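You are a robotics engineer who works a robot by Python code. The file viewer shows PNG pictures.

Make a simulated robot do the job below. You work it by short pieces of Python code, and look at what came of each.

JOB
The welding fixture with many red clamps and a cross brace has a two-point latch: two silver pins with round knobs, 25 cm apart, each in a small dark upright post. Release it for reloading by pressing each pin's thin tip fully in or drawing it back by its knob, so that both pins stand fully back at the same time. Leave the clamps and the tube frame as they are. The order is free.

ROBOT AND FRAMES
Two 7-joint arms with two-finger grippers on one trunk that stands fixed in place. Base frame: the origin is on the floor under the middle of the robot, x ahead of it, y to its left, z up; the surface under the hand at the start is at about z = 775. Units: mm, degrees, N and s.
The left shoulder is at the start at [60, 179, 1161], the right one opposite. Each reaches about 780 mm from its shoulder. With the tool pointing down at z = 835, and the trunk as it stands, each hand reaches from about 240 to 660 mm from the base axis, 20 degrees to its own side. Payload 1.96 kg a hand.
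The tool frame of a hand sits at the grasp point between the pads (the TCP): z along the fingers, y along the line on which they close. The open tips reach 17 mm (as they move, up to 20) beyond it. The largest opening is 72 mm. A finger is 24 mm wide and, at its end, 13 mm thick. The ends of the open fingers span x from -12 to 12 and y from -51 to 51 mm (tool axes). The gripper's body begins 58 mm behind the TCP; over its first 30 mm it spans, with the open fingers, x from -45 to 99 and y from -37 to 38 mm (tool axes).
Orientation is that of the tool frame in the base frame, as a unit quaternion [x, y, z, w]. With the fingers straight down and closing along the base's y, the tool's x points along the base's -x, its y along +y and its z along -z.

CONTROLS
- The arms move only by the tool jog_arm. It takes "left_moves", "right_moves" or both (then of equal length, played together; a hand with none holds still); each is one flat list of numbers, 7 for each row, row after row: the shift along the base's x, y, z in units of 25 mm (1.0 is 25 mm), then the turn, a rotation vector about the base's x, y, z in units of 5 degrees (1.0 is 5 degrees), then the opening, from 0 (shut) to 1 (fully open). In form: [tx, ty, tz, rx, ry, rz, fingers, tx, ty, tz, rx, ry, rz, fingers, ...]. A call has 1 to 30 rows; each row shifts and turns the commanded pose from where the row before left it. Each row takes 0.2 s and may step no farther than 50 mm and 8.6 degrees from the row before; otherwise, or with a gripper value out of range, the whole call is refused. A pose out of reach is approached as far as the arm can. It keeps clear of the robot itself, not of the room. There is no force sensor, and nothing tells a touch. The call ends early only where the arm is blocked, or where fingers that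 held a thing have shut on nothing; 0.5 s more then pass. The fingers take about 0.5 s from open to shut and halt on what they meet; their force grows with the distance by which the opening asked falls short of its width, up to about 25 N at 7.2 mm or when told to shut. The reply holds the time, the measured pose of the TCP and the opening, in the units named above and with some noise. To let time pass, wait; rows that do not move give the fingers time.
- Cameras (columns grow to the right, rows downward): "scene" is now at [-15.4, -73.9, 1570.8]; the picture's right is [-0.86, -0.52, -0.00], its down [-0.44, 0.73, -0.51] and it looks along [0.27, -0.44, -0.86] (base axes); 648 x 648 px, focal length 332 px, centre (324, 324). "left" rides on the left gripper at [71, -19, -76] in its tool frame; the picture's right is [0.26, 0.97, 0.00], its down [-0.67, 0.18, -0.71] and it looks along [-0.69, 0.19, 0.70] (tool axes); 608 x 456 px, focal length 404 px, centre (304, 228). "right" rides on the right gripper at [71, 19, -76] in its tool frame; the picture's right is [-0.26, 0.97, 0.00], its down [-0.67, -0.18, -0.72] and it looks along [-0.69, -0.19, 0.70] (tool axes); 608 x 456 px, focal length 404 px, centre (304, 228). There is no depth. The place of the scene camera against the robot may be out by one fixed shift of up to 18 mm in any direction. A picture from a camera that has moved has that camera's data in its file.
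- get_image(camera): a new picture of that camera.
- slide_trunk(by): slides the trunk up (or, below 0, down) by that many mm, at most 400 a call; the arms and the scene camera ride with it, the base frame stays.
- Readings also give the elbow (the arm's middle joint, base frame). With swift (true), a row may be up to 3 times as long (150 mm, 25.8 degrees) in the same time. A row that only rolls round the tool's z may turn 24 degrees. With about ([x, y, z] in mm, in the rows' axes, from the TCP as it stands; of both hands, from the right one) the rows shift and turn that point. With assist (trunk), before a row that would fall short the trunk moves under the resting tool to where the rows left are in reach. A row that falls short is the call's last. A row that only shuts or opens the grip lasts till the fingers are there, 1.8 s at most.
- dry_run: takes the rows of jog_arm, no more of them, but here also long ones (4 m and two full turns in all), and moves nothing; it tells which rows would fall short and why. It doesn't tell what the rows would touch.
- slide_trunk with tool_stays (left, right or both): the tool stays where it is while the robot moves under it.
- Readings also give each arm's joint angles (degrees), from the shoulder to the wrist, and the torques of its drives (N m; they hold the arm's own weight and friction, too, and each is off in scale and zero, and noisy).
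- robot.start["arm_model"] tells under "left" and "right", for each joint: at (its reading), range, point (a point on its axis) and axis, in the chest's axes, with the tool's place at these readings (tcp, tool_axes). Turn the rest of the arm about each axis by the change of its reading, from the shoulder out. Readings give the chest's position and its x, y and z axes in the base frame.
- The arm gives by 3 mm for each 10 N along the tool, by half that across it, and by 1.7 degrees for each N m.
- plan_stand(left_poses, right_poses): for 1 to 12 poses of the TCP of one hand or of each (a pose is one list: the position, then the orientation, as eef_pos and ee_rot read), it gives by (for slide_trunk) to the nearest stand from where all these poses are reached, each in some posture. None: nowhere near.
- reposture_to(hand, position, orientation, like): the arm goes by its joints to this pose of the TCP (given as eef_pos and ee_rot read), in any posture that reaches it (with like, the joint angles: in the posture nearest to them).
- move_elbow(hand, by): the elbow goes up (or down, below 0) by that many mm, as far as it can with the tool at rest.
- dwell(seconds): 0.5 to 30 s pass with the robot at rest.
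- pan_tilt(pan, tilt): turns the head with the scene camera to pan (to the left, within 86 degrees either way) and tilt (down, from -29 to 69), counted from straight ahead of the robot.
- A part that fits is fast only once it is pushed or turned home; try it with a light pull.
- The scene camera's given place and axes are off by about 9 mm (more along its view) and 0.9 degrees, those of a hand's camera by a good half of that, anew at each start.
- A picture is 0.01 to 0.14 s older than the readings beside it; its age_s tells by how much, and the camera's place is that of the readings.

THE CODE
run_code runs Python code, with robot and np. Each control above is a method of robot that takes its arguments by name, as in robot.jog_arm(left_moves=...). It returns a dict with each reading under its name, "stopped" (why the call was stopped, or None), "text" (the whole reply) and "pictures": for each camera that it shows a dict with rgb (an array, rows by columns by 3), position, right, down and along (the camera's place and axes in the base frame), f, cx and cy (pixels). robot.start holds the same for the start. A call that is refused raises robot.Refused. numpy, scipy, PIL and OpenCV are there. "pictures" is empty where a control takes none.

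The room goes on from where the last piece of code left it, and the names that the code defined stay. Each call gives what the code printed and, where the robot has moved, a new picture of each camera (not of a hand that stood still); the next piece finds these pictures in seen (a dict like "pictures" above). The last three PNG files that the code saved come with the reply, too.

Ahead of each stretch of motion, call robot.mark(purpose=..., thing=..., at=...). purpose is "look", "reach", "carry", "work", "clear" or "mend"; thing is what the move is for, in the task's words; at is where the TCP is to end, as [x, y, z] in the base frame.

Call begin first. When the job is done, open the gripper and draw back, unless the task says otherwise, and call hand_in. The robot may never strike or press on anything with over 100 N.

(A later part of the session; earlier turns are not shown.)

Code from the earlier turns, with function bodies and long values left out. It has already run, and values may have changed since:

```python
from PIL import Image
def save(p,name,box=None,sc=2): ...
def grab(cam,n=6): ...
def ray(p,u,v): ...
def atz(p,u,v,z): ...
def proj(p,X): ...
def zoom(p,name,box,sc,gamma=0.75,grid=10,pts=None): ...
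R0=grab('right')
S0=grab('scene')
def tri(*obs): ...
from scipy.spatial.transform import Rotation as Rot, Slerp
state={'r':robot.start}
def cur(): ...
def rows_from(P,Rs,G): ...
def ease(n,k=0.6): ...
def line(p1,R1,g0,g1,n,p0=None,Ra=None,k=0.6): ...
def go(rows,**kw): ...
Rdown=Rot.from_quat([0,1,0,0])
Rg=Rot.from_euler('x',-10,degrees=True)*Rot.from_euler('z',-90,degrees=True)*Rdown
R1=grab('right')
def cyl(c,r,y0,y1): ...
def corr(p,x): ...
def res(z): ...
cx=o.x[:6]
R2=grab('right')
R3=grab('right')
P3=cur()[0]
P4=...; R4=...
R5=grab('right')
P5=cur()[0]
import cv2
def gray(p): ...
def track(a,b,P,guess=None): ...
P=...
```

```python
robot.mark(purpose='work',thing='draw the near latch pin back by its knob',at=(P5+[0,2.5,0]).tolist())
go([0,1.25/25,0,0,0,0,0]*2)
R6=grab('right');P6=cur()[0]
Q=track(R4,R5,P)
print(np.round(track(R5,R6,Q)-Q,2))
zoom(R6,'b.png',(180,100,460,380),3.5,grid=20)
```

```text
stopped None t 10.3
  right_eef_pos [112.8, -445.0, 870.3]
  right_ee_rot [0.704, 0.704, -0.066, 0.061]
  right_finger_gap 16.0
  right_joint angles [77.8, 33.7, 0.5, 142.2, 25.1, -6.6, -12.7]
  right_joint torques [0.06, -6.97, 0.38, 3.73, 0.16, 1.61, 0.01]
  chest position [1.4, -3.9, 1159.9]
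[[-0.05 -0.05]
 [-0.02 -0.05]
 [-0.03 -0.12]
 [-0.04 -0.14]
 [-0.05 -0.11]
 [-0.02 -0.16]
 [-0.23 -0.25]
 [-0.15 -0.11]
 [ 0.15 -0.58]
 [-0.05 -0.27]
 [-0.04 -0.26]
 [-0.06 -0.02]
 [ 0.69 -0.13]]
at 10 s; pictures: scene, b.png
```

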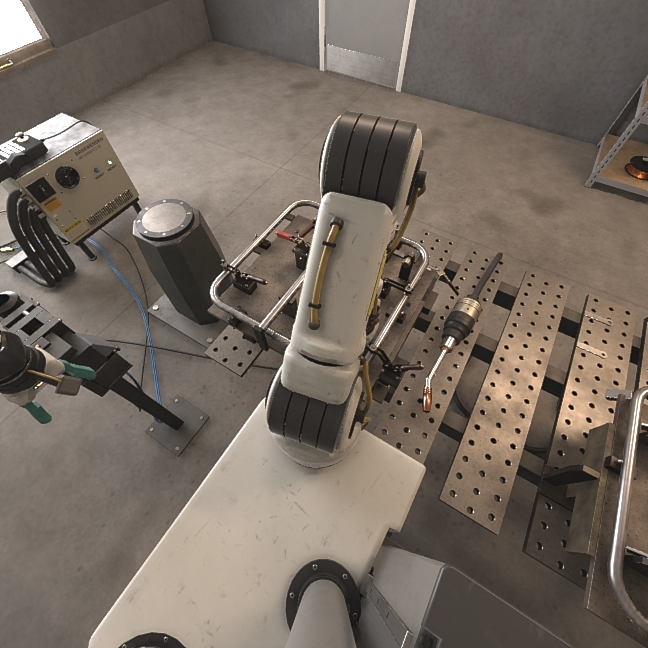

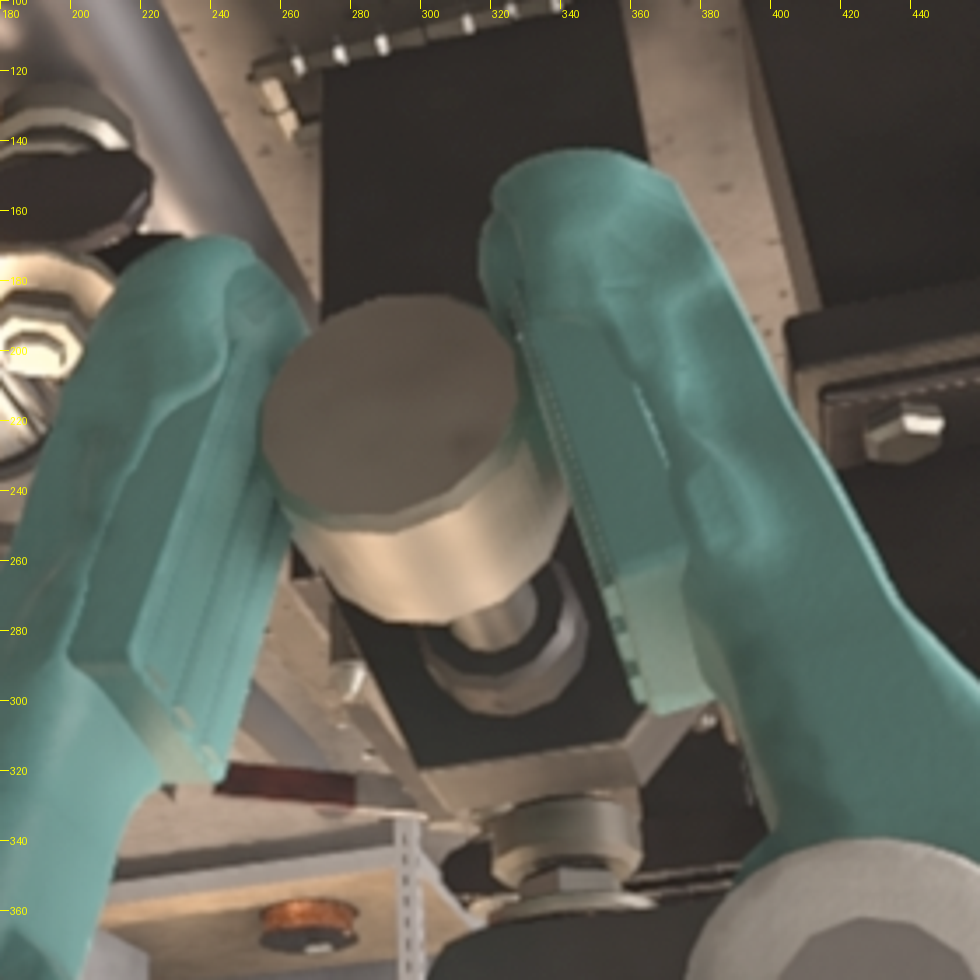

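```python
robot.mark(purpose='clear',thing='let go of the near latch pin knob',at=P6.tolist())
go([0,0,0,0,0,0,0.56])
R7=grab('right',3)
R8=grab('right',3)
zoom(R7,'a.png',(180,100,460,380),3.5,grid=20)
K=[(300,250),(265,232),(300,184),(300,277),(299,319)]
print(np.round(track(R6,R7,K)-K,2),np.round(track(R7,R8,K)-K,2))
print(robot.get_image(camera='right').get('time_s'))
```

```text
stopped None t 11.5
  right_eef_pos [112.2, -441.7, 871.0]
  right_ee_rot [0.704, 0.705, -0.061, 0.062]
  right_finger_gap 40.2
  right_joint angles [78.9, 33.4, 1.3, 142.6, 24.7, -6.6, -12.6]
  right_joint torques [0.29, -8.92, -0.52, -0.82, 0.14, -0.13, -0.02]
  chest position [0.5, -1.4, 1161.2]
[[  4.33   5.33]
 [-88.94 -29.  ]
 [ -2.48   7.22]
 [  3.53   3.71]
 [  3.82   2.54]] [[-0.01 -0.  ]
 [-0.   -0.  ]
 [-0.18  0.02]
 [-0.   -0.01]
 [-0.   -0.  ]]
None
at 11 s; pictures: scene, right, a.png
```

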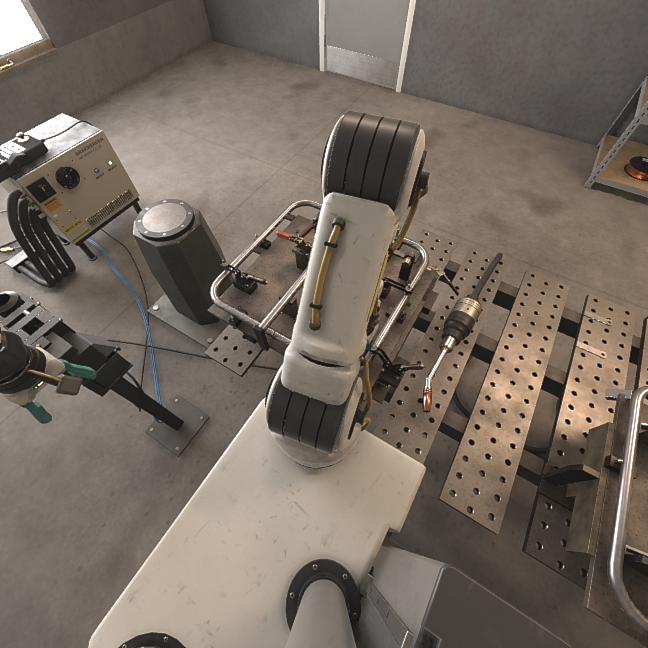

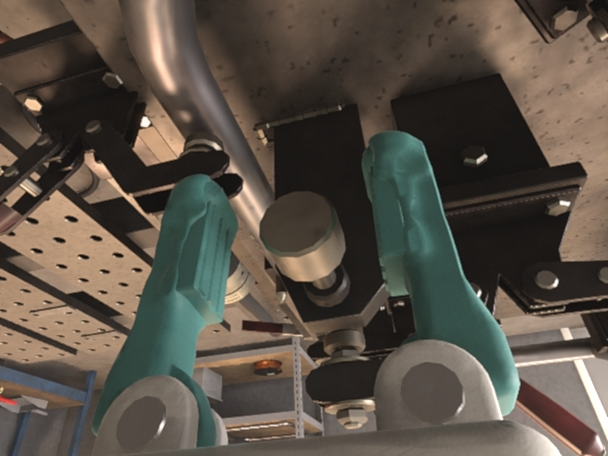

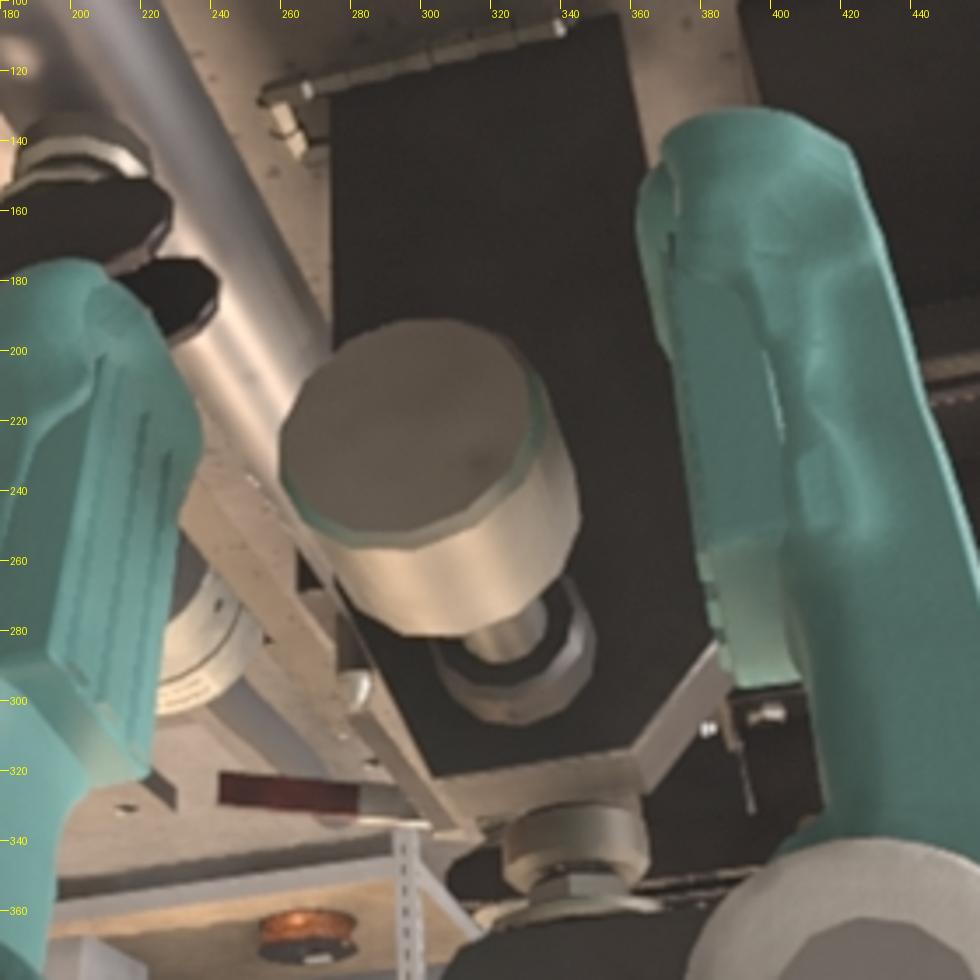

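```python
from scipy.interpolate import CubicSpline
def spline(W,n,k=0.7):
    W=np.array(W,float);d=np.r_[0,np.cumsum(np.linalg.norm(np.diff(W,axis=0),axis=1))]
    return CubicSpline(d/d[-1],W,bc_type='natural')(ease(n,k))
p0=np.array([112.4,-441.8,870.6])
pre2=np.array([112,-705,913.])
path=spline([p0,[112.3,-444,905],[112.2,-460,948],[112,-505,970],[112,-600,972],[112,-675,955],pre2],16)
print(np.round(path))
rows=rows_from(path,[Rg]*len(path),[0.56]*len(path))
d=robot.dry_run(right_moves=rows);print(d['text'])
if d['text'].startswith('every row'):
    robot.mark(purpose='reach',thing='knob of the far latch pin',at=pre2.tolist())
    go(rows)
    R9=grab('right');S9=grab('scene')
    c2=np.array([112.3,-715,867.7])
    zoom(R9,'a.png',(220,40,400,240),5,pts=[proj(corr(R9,cx),x) for x in cyl(c2,10.7,c2[1]-7.5,c2[1]+7.5)])
```

```text
[[ 112. -442.  871.]
 [ 112. -442.  880.]
 [ 112. -443.  893.]
 [ 112. -445.  911.]
 [ 112. -451.  933.]
 [ 112. -466.  953.]
 [ 112. -491.  966.]
 [ 112. -521.  973.]
 [ 112. -551.  974.]
 [ 112. -582.  973.]
 [ 112. -613.  971.]
 [ 112. -642.  968.]
 [ 112. -666.  961.]
 [ 112. -683.  948.]
 [ 112. -693.  934.]
 [ 112. -700.  921.]
 [ 112. -705.  913.]]
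every row is in reach
stopped None t 15.2
  right_eef_pos [112.8, -706.2, 909.3]
  right_ee_rot [0.704, 0.705, -0.061, 0.061]
  right_finger_gap 40.2
  right_joint angles [70.6, 57.9, -20.4, 77.0, 25.0, 39.2, -8.7]
  right_joint torques [-0.3, -15.15, -2.79, -3.88, 0.25, -0.21, -0.07]
  chest position [2.2, -3.0, 1160.4]
at 15 s; pictures: scene, right, a.png
```

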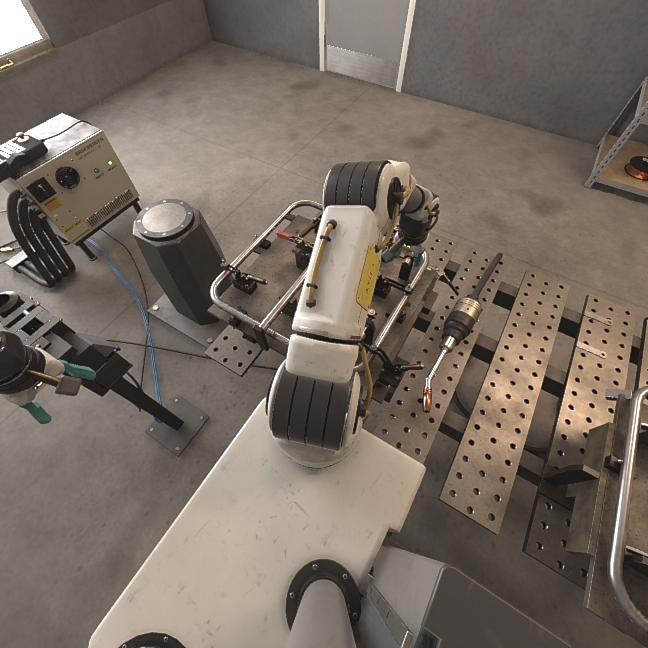

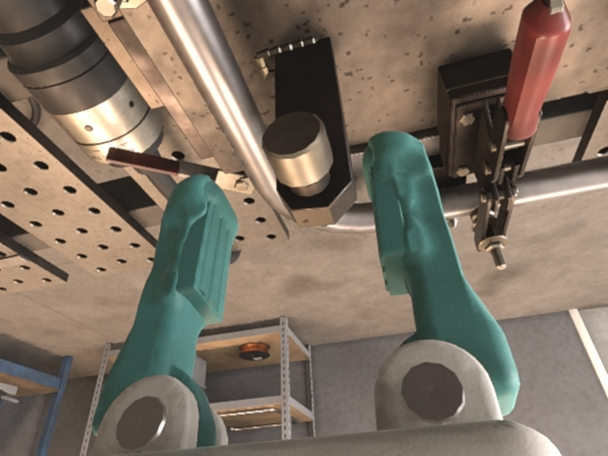

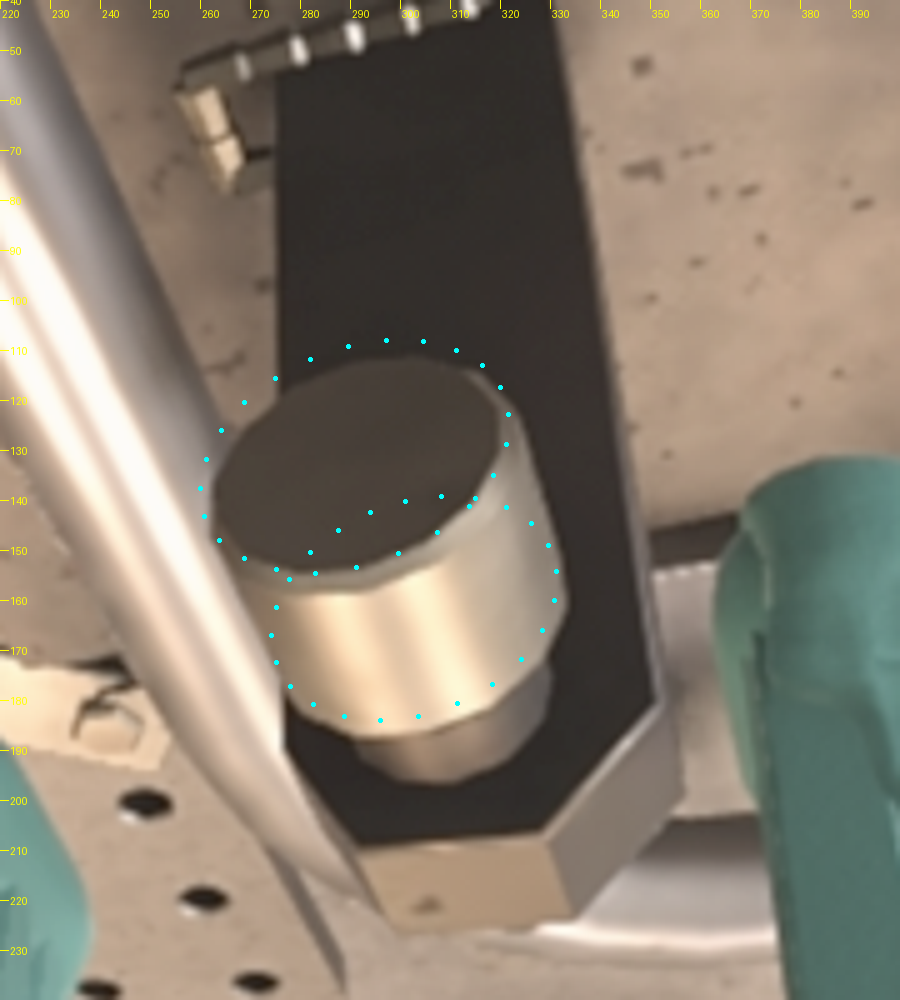

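```python
F,e=tri((corr(R0,cx),29.5,204.5),(corr(R1,cx),368.5,300),(corr(R9,cx),291.5,133));print(F,e,atz(corr(R9,cx),291.5,133,867.7))
p,R=cur()
pm=R9['position']-Rg.apply([71,19,-76]);print(p,pm)
p0=(p+pm)/2
G2=np.array([112.6,-714.5,870.5])
robot.mark(purpose='reach',thing='knob of the far latch pin',at=G2.tolist())
rows=line(G2,Rg,0.56,0.5,6,p0=p0,Ra=Rg,k=0.8)
go(rows+[0,0,0,0,0,0,0])
R10=grab('right');P10=cur()[0]
zoom(R10,'a.png',(180,100,460,380),3.5,grid=20)
```

```text
[ 111.5 -710.2  867.4] [0.8, 0.4, 1.1] [ 112.31084211 -708.6597825   867.7       ]
[ 112.8 -706.2  909.3] [ 113.3        -706.01861197  909.88363139]
stopped None t 17.6
  right_eef_pos [112.7, -713.1, 872.4]
  right_ee_rot [0.704, 0.705, -0.06, 0.06]
  right_finger_gap 18.4
  right_joint angles [72.0, 64.4, -19.2, 72.0, 25.7, 37.6, -8.5]
  right_joint torques [-0.01, -15.51, -2.87, -4.08, 0.23, -0.13, -0.05]
  chest position [2.2, -2.8, 1160.3]
at 18 s; pictures: scene, right, a.png
```

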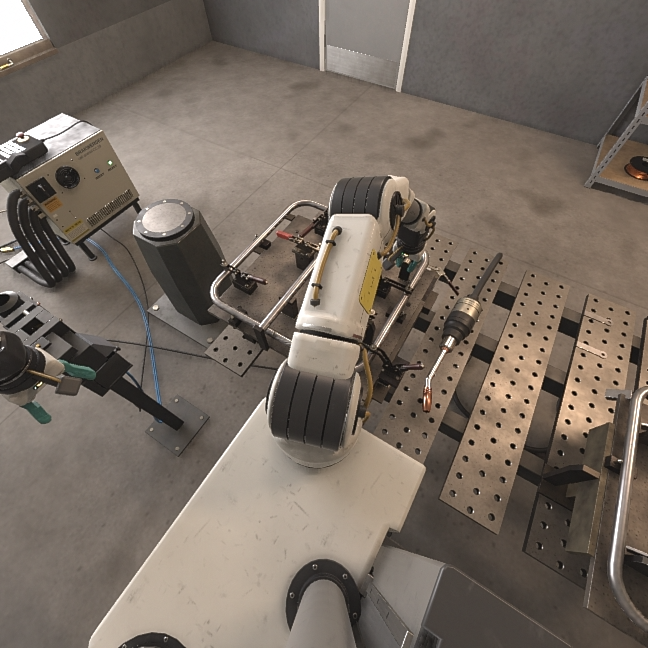

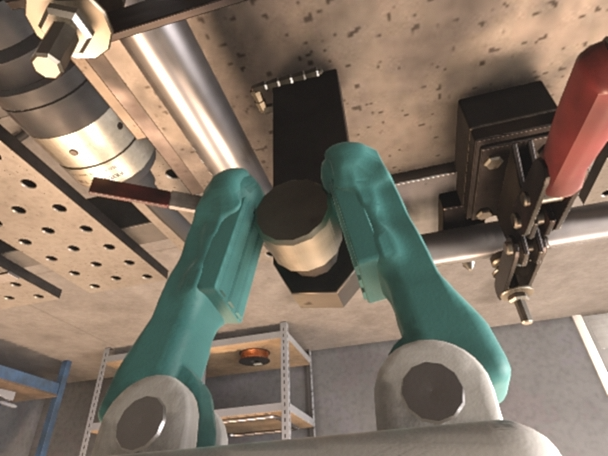

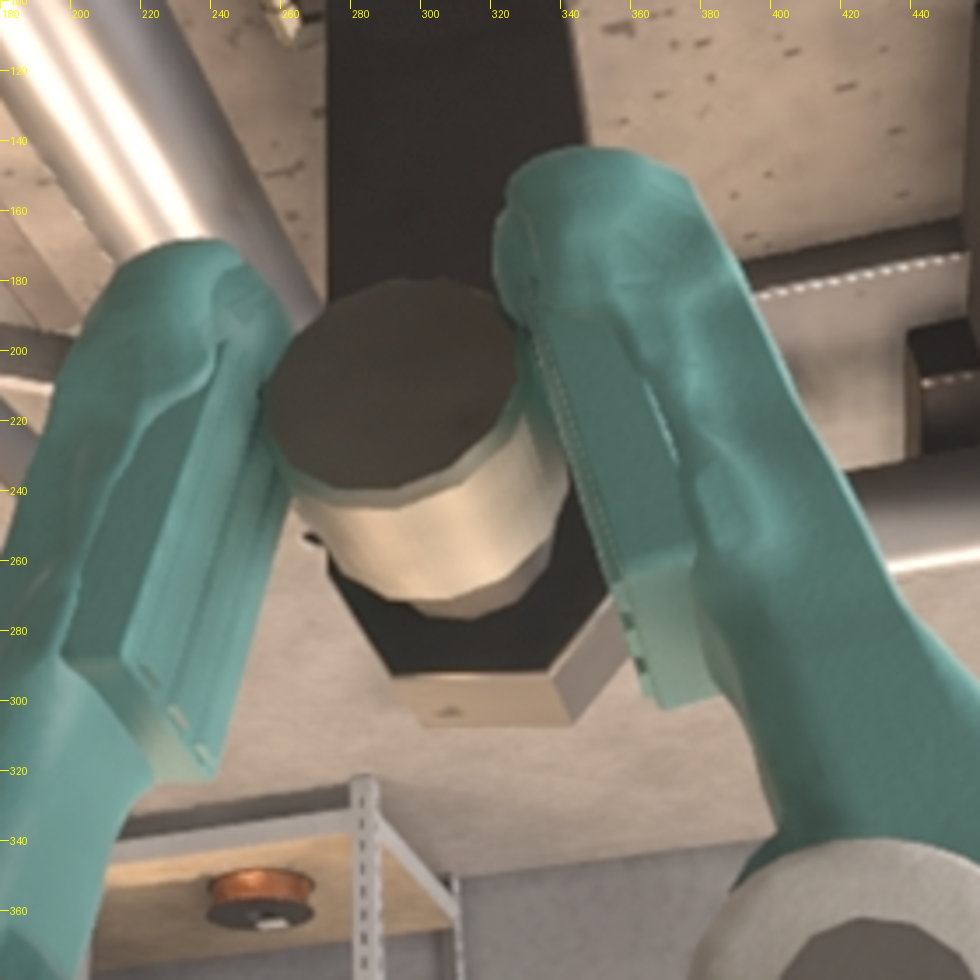

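```python
robot.mark(purpose='work',thing='draw the far latch pin back by its knob',at=(P10+[0,17,0]).tolist())
rows=[]
for dy in (2,4,4.5,4,3,1.8,1.2): rows+=[0,dy/25,0,0,0,0,0]
go(rows)
R11=grab('right');P11=cur()[0]
print(P11-P10,R11['position']-R10['position'])
zoom(R11,'a.png',(180,100,460,380),3.5,grid=20)
```

```text
stopped None t 19.3
  right_eef_pos [112.3, -696.2, 872.6]
  right_ee_rot [0.705, 0.704, -0.062, 0.061]
  right_finger_gap 18.4
  right_joint angles [71.3, 60.9, -18.5, 79.0, 26.1, 33.9, -10.0]
  right_joint torques [1.91, -14.33, -3.91, -1.53, -0.27, 0.72, -0.09]
  chest position [3.2, -3.7, 1161.0]
[-0.4 16.9  0.2] [ 0.2 17.6 -0.2]
at 19 s; pictures: scene, right, a.png
```

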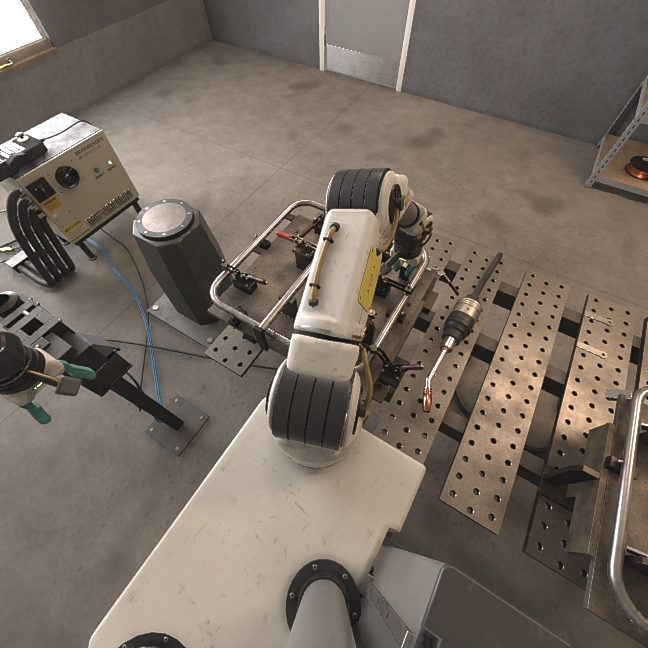

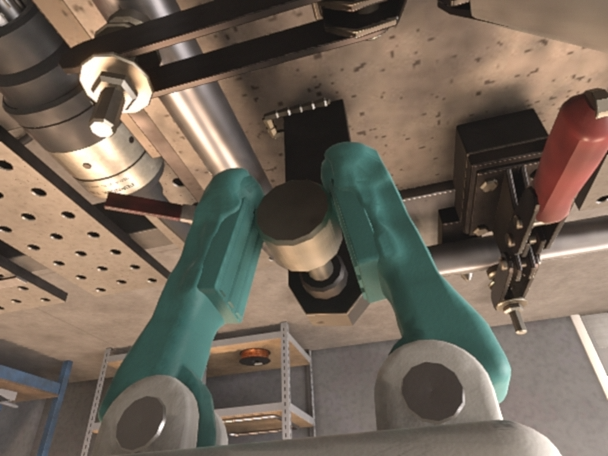

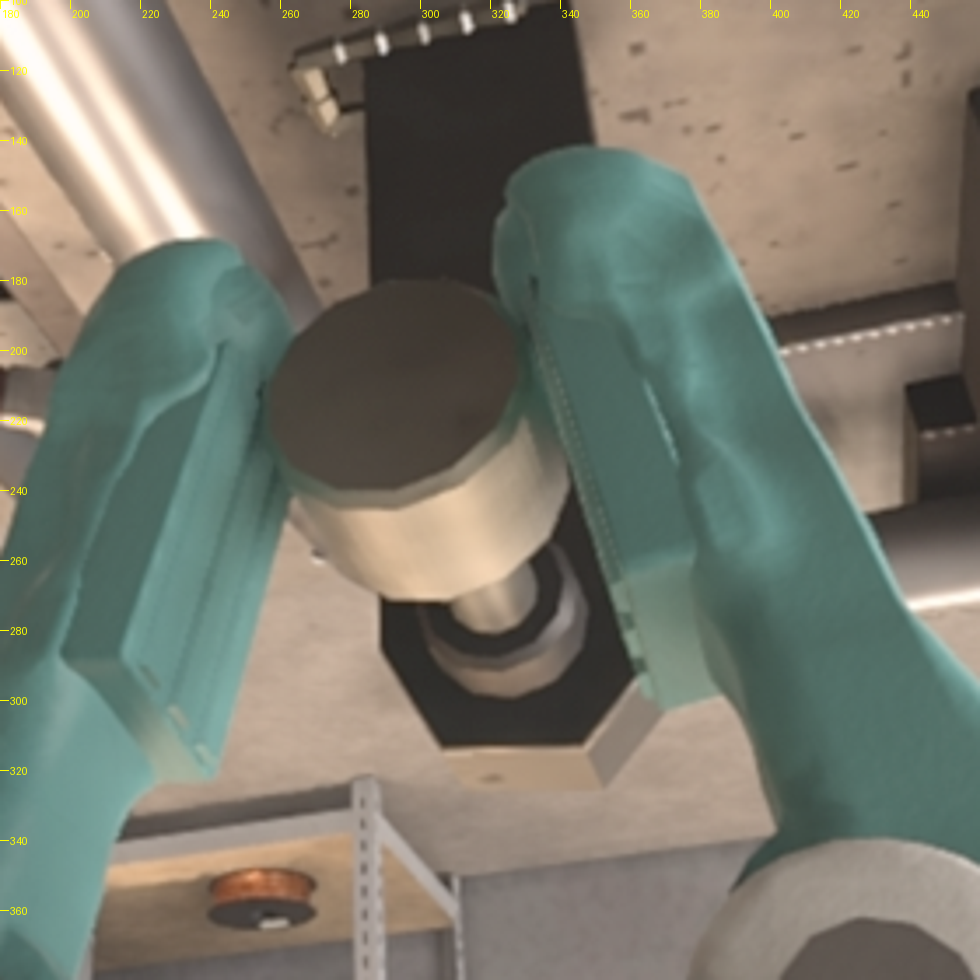

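```python
robot.mark(purpose='work',thing='check the far latch pin is on its stop',at=(P11+[0,1,0]).tolist())
go([0,1/25,0,0,0,0,0]*2)
R12=grab('right');P12=cur()[0]
K=[(306,313),(346,312),(320,299),(341,100),(488,186),(458,126),(300,243),(300,271),(262,360)]
print(np.round(track(R11,R12,K)-K,2))
```

```text
stopped None t 20.0
  right_eef_pos [112.3, -696.1, 872.5]
  right_ee_rot [0.704, 0.704, -0.065, 0.064]
  right_finger_gap 18.4
  right_joint angles [71.2, 60.3, -18.3, 80.0, 26.2, 32.9, -10.3]
  right_joint torques [0.94, -12.15, -3.02, 0.21, -0.28, 2.11, -0.09]
  chest position [2.7, -4.5, 1160.7]
[[ 0.18 -0.15]
 [ 0.05 -0.53]
 [-0.16 -0.32]
 [-0.32 -1.25]
 [-0.59 -1.13]
 [-0.24 -1.35]
 [ 0.43  0.39]
 [ 0.04  0.08]
 [-0.47 -2.67]]
at 20 s; pictures: scene
```

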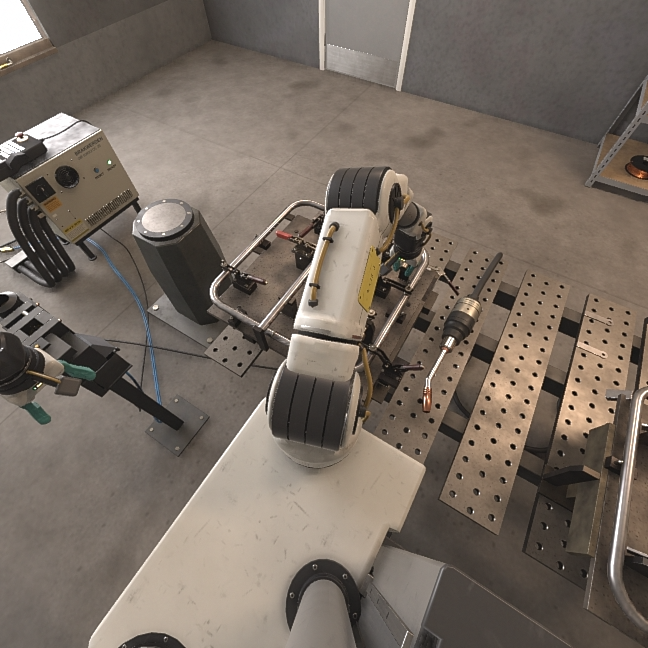

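```python
p0=np.array([112.5,-692.5,872.])
end=np.array([68,-570,1000.])
n=16
path=spline([p0,[112.5,-689,905],[108,-675,945],[90,-630,985],end],n,k=0.6)
sl=Slerp([0,1],Rot.concatenate([Rg,Rdown]))
s=np.r_[np.zeros(4),ease(n-4,0.15)]
rows=rows_from(path,[sl(min(1,a)) for a in s],[0.6+0.4*min(1,a) for a in s])
print(np.round(np.linalg.norm(np.array(rows).reshape(-1,7)[:,3:6],axis=1)*5,1),np.round(path[:7]))
rows=[0,0,0,0,0,0,0.6]+rows
d=robot.dry_run(right_moves=rows);print(d['text'])
if d['text'].startswith('every row'):
    robot.mark(purpose='clear',thing='let go of the far latch pin knob and draw back',at=end.tolist())
    go(rows)
    R13=grab('right');S13=grab('scene')
    zoom(R13,'a.png',(0,0,608,456),2.2,grid=50)
    zoom(R13,'b.png',(440,0,608,140),6)
    zoom(R13,'c.png',(10,90,178,230),6)
```

```text
[0.  0.  0.  0.  6.6 7.1 7.5 7.8 8.  8.2 8.2 8.  7.8 7.5 7.1 6.6] [[ 112. -692.  872.]
 [ 113. -692.  878.]
 [ 113. -691.  887.]
 [ 113. -690.  898.]
 [ 112. -688.  910.]
 [ 111. -684.  924.]
 [ 109. -678.  939.]]
every row is in reach
stopped None t 24.3
  right_eef_pos [65.9, -569.1, 1000.6]
  right_ee_rot [-0.001, 1.0, 0.0, -0.001]
  right_finger_gap 70.7
  right_joint angles [85.1, 25.2, -4.6, 110.7, 2.8, 44.2, -91.4]
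  right_joint torques [-0.15, -11.21, -1.2, -3.75, 0.08, 0.0, -0.08]
  chest position [0.5, -1.9, 1161.1]
at 24 s; pictures: scene, right, a.png, b.png, c.png
```

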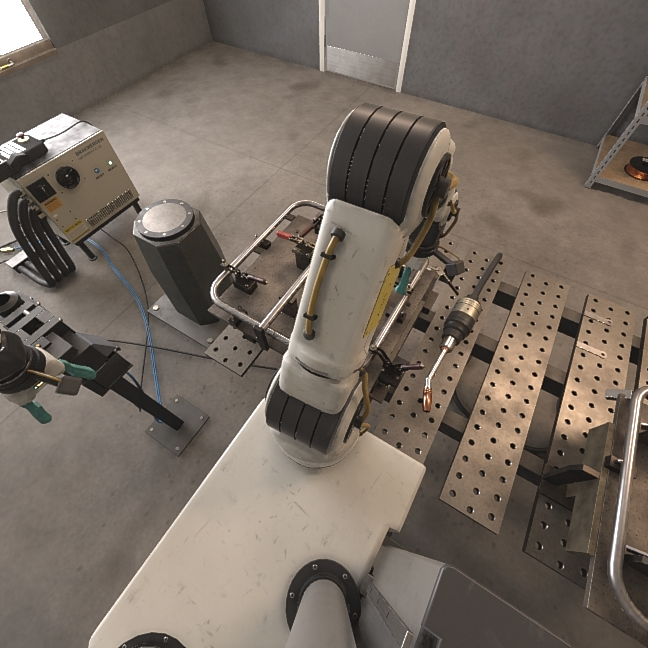

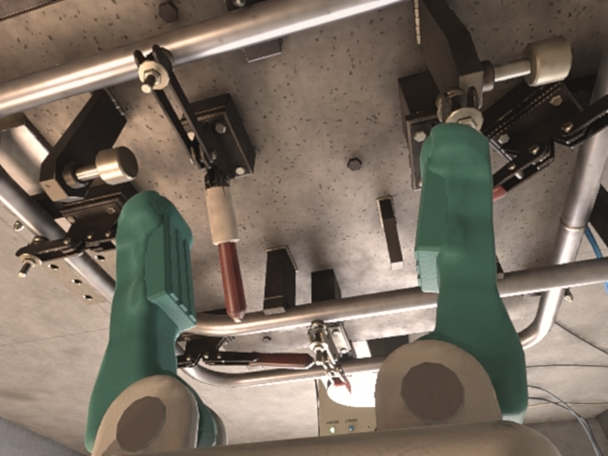

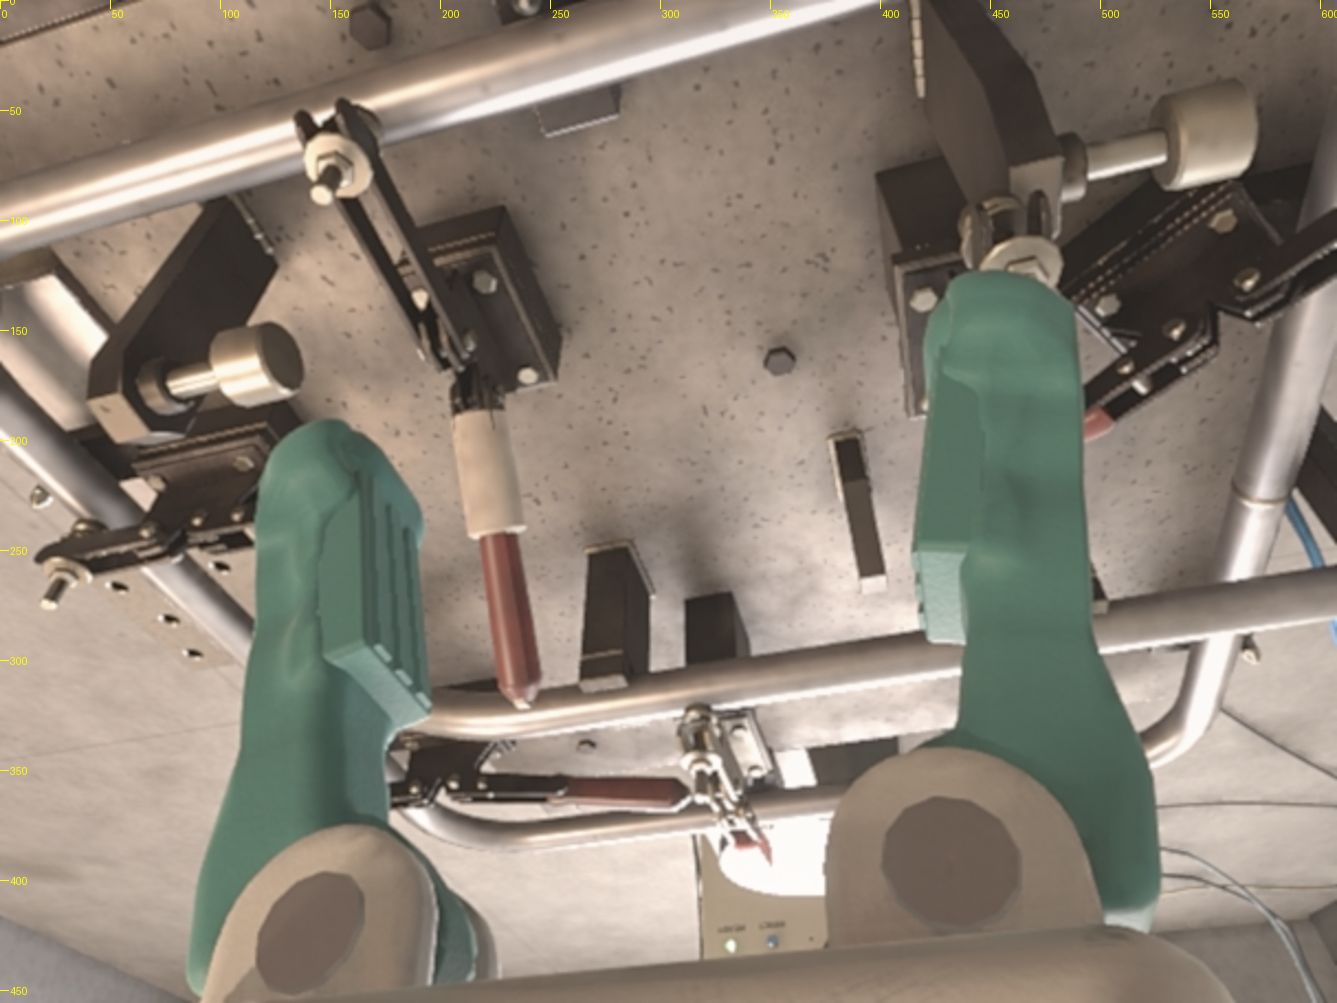

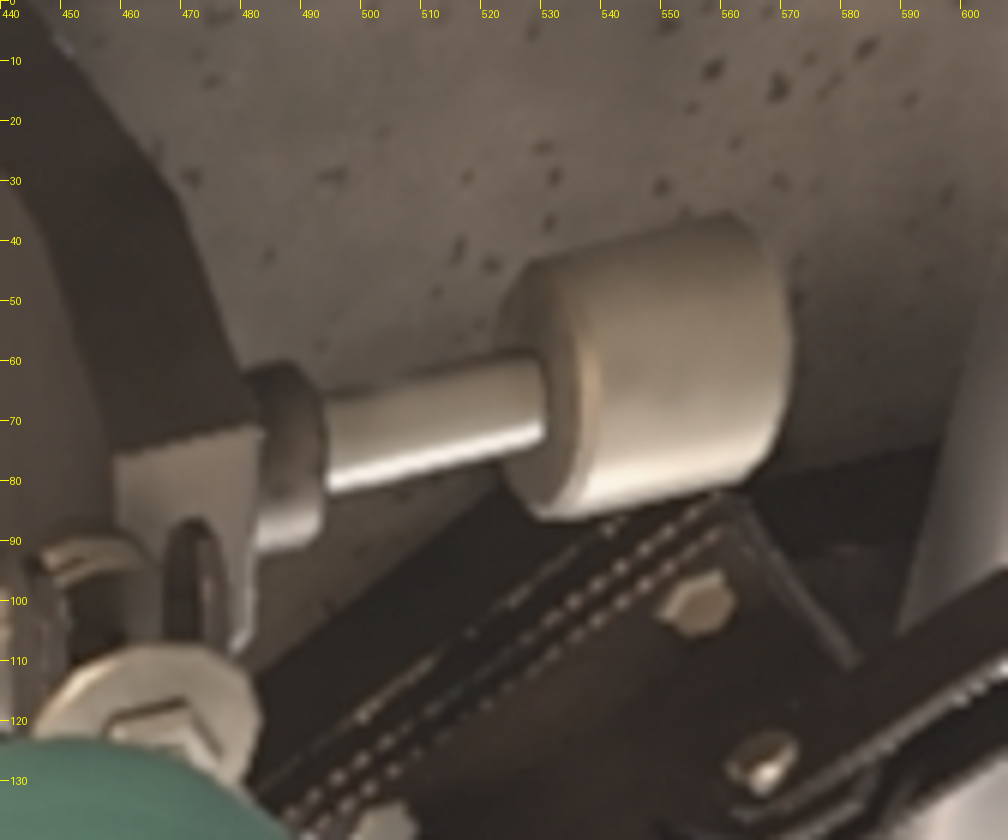

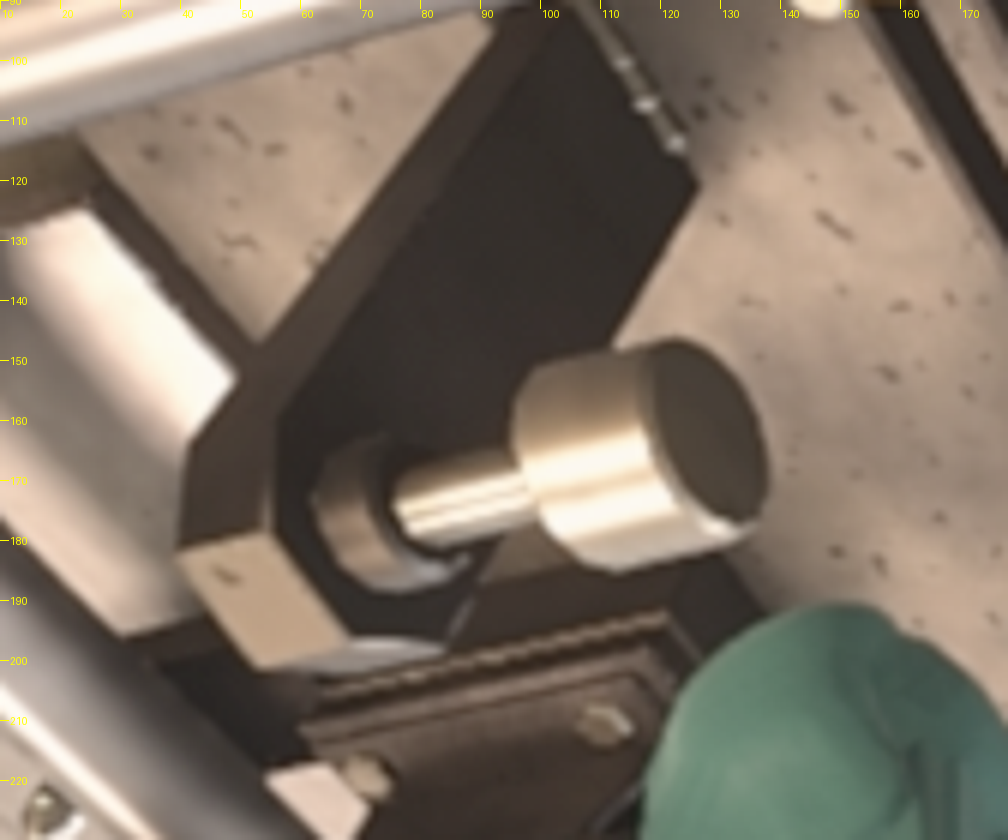

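```python
C=corr(R13,cx);A=corr(R0,cx)
print('near start',atz(A,439.5,108,867.7)[1]-atz(A,404.5,113.5,879.3)[1])
print('near now',atz(C,547,61,867.7),atz(C,547,61,867.7)[1]-atz(C,482,71,879.3)[1])
print('far face now',atz(C,127.5,161.5,867.7),'start',atz(A,29.5,204.5,867.7))
print('far now',atz(C,116.5,165.5,867.7),atz(C,116.5,165.5,867.7)[1]-atz(C,54.5,178.5,879.3)[1])
print('far rel. post foot',atz(C,127.5,161.5,867.7)[1]-atz(C,126.5,120.5,772)[1],atz(A,29.5,204.5,867.7)[1]-atz(A,70.5,148,772)[1])
im=np.hstack([S0['rgb'][180:430,190:520],S13['rgb'][180:430,190:520]])
Image.fromarray(im).resize((1650,625),Image.LANCZOS).save('a.png')
```

```text
near start 18.646817165776326
near now [ 111.71776319 -447.65660294  867.7       ] 35.860990103658196
far face now [ 111.3811885  -693.47854813  867.7       ] start [ 111.28025298 -710.89633009  867.7       ]
far now [ 112.31216737 -702.01873365  867.7       ] 34.22263594382059
far rel. post foot 44.95162318894211 28.534016210343793
at 24 s; pictures: a.png
```

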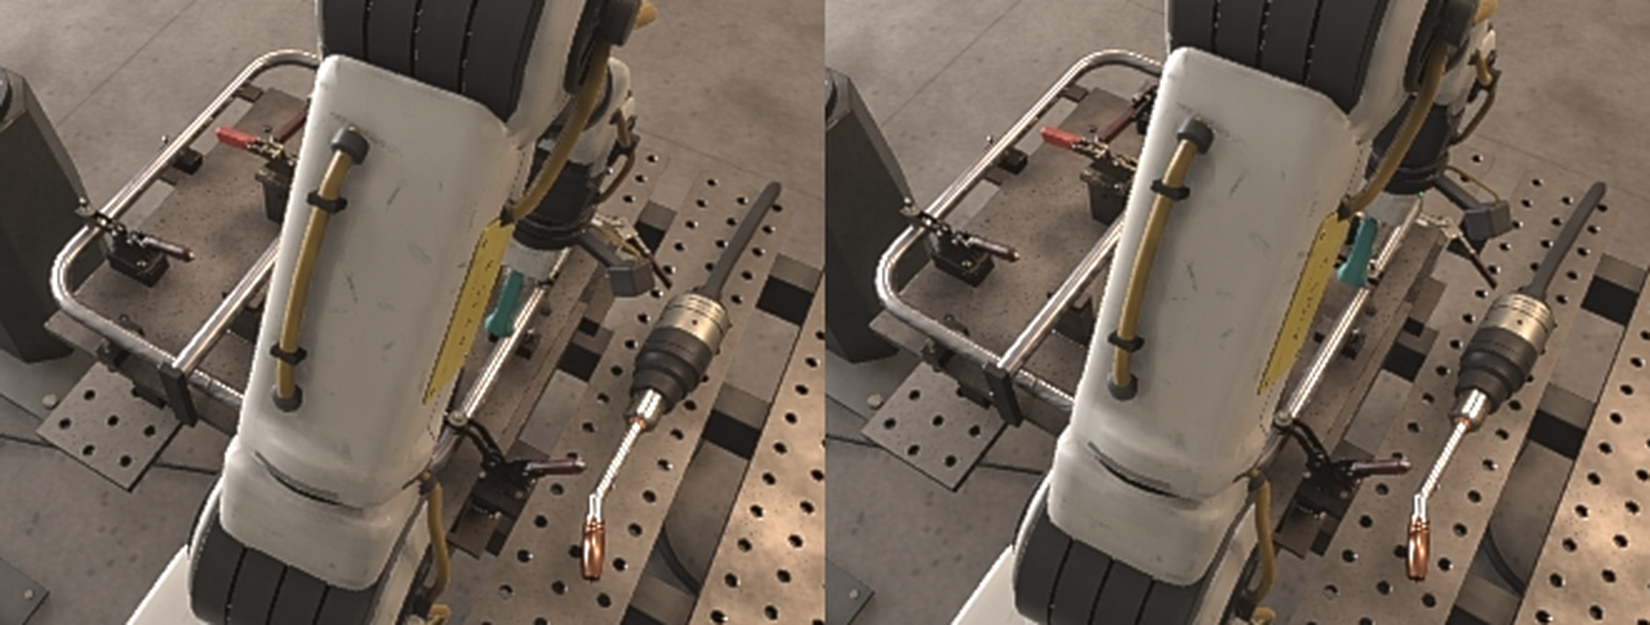

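Request:
hand_in()

```text
Handed in.
```

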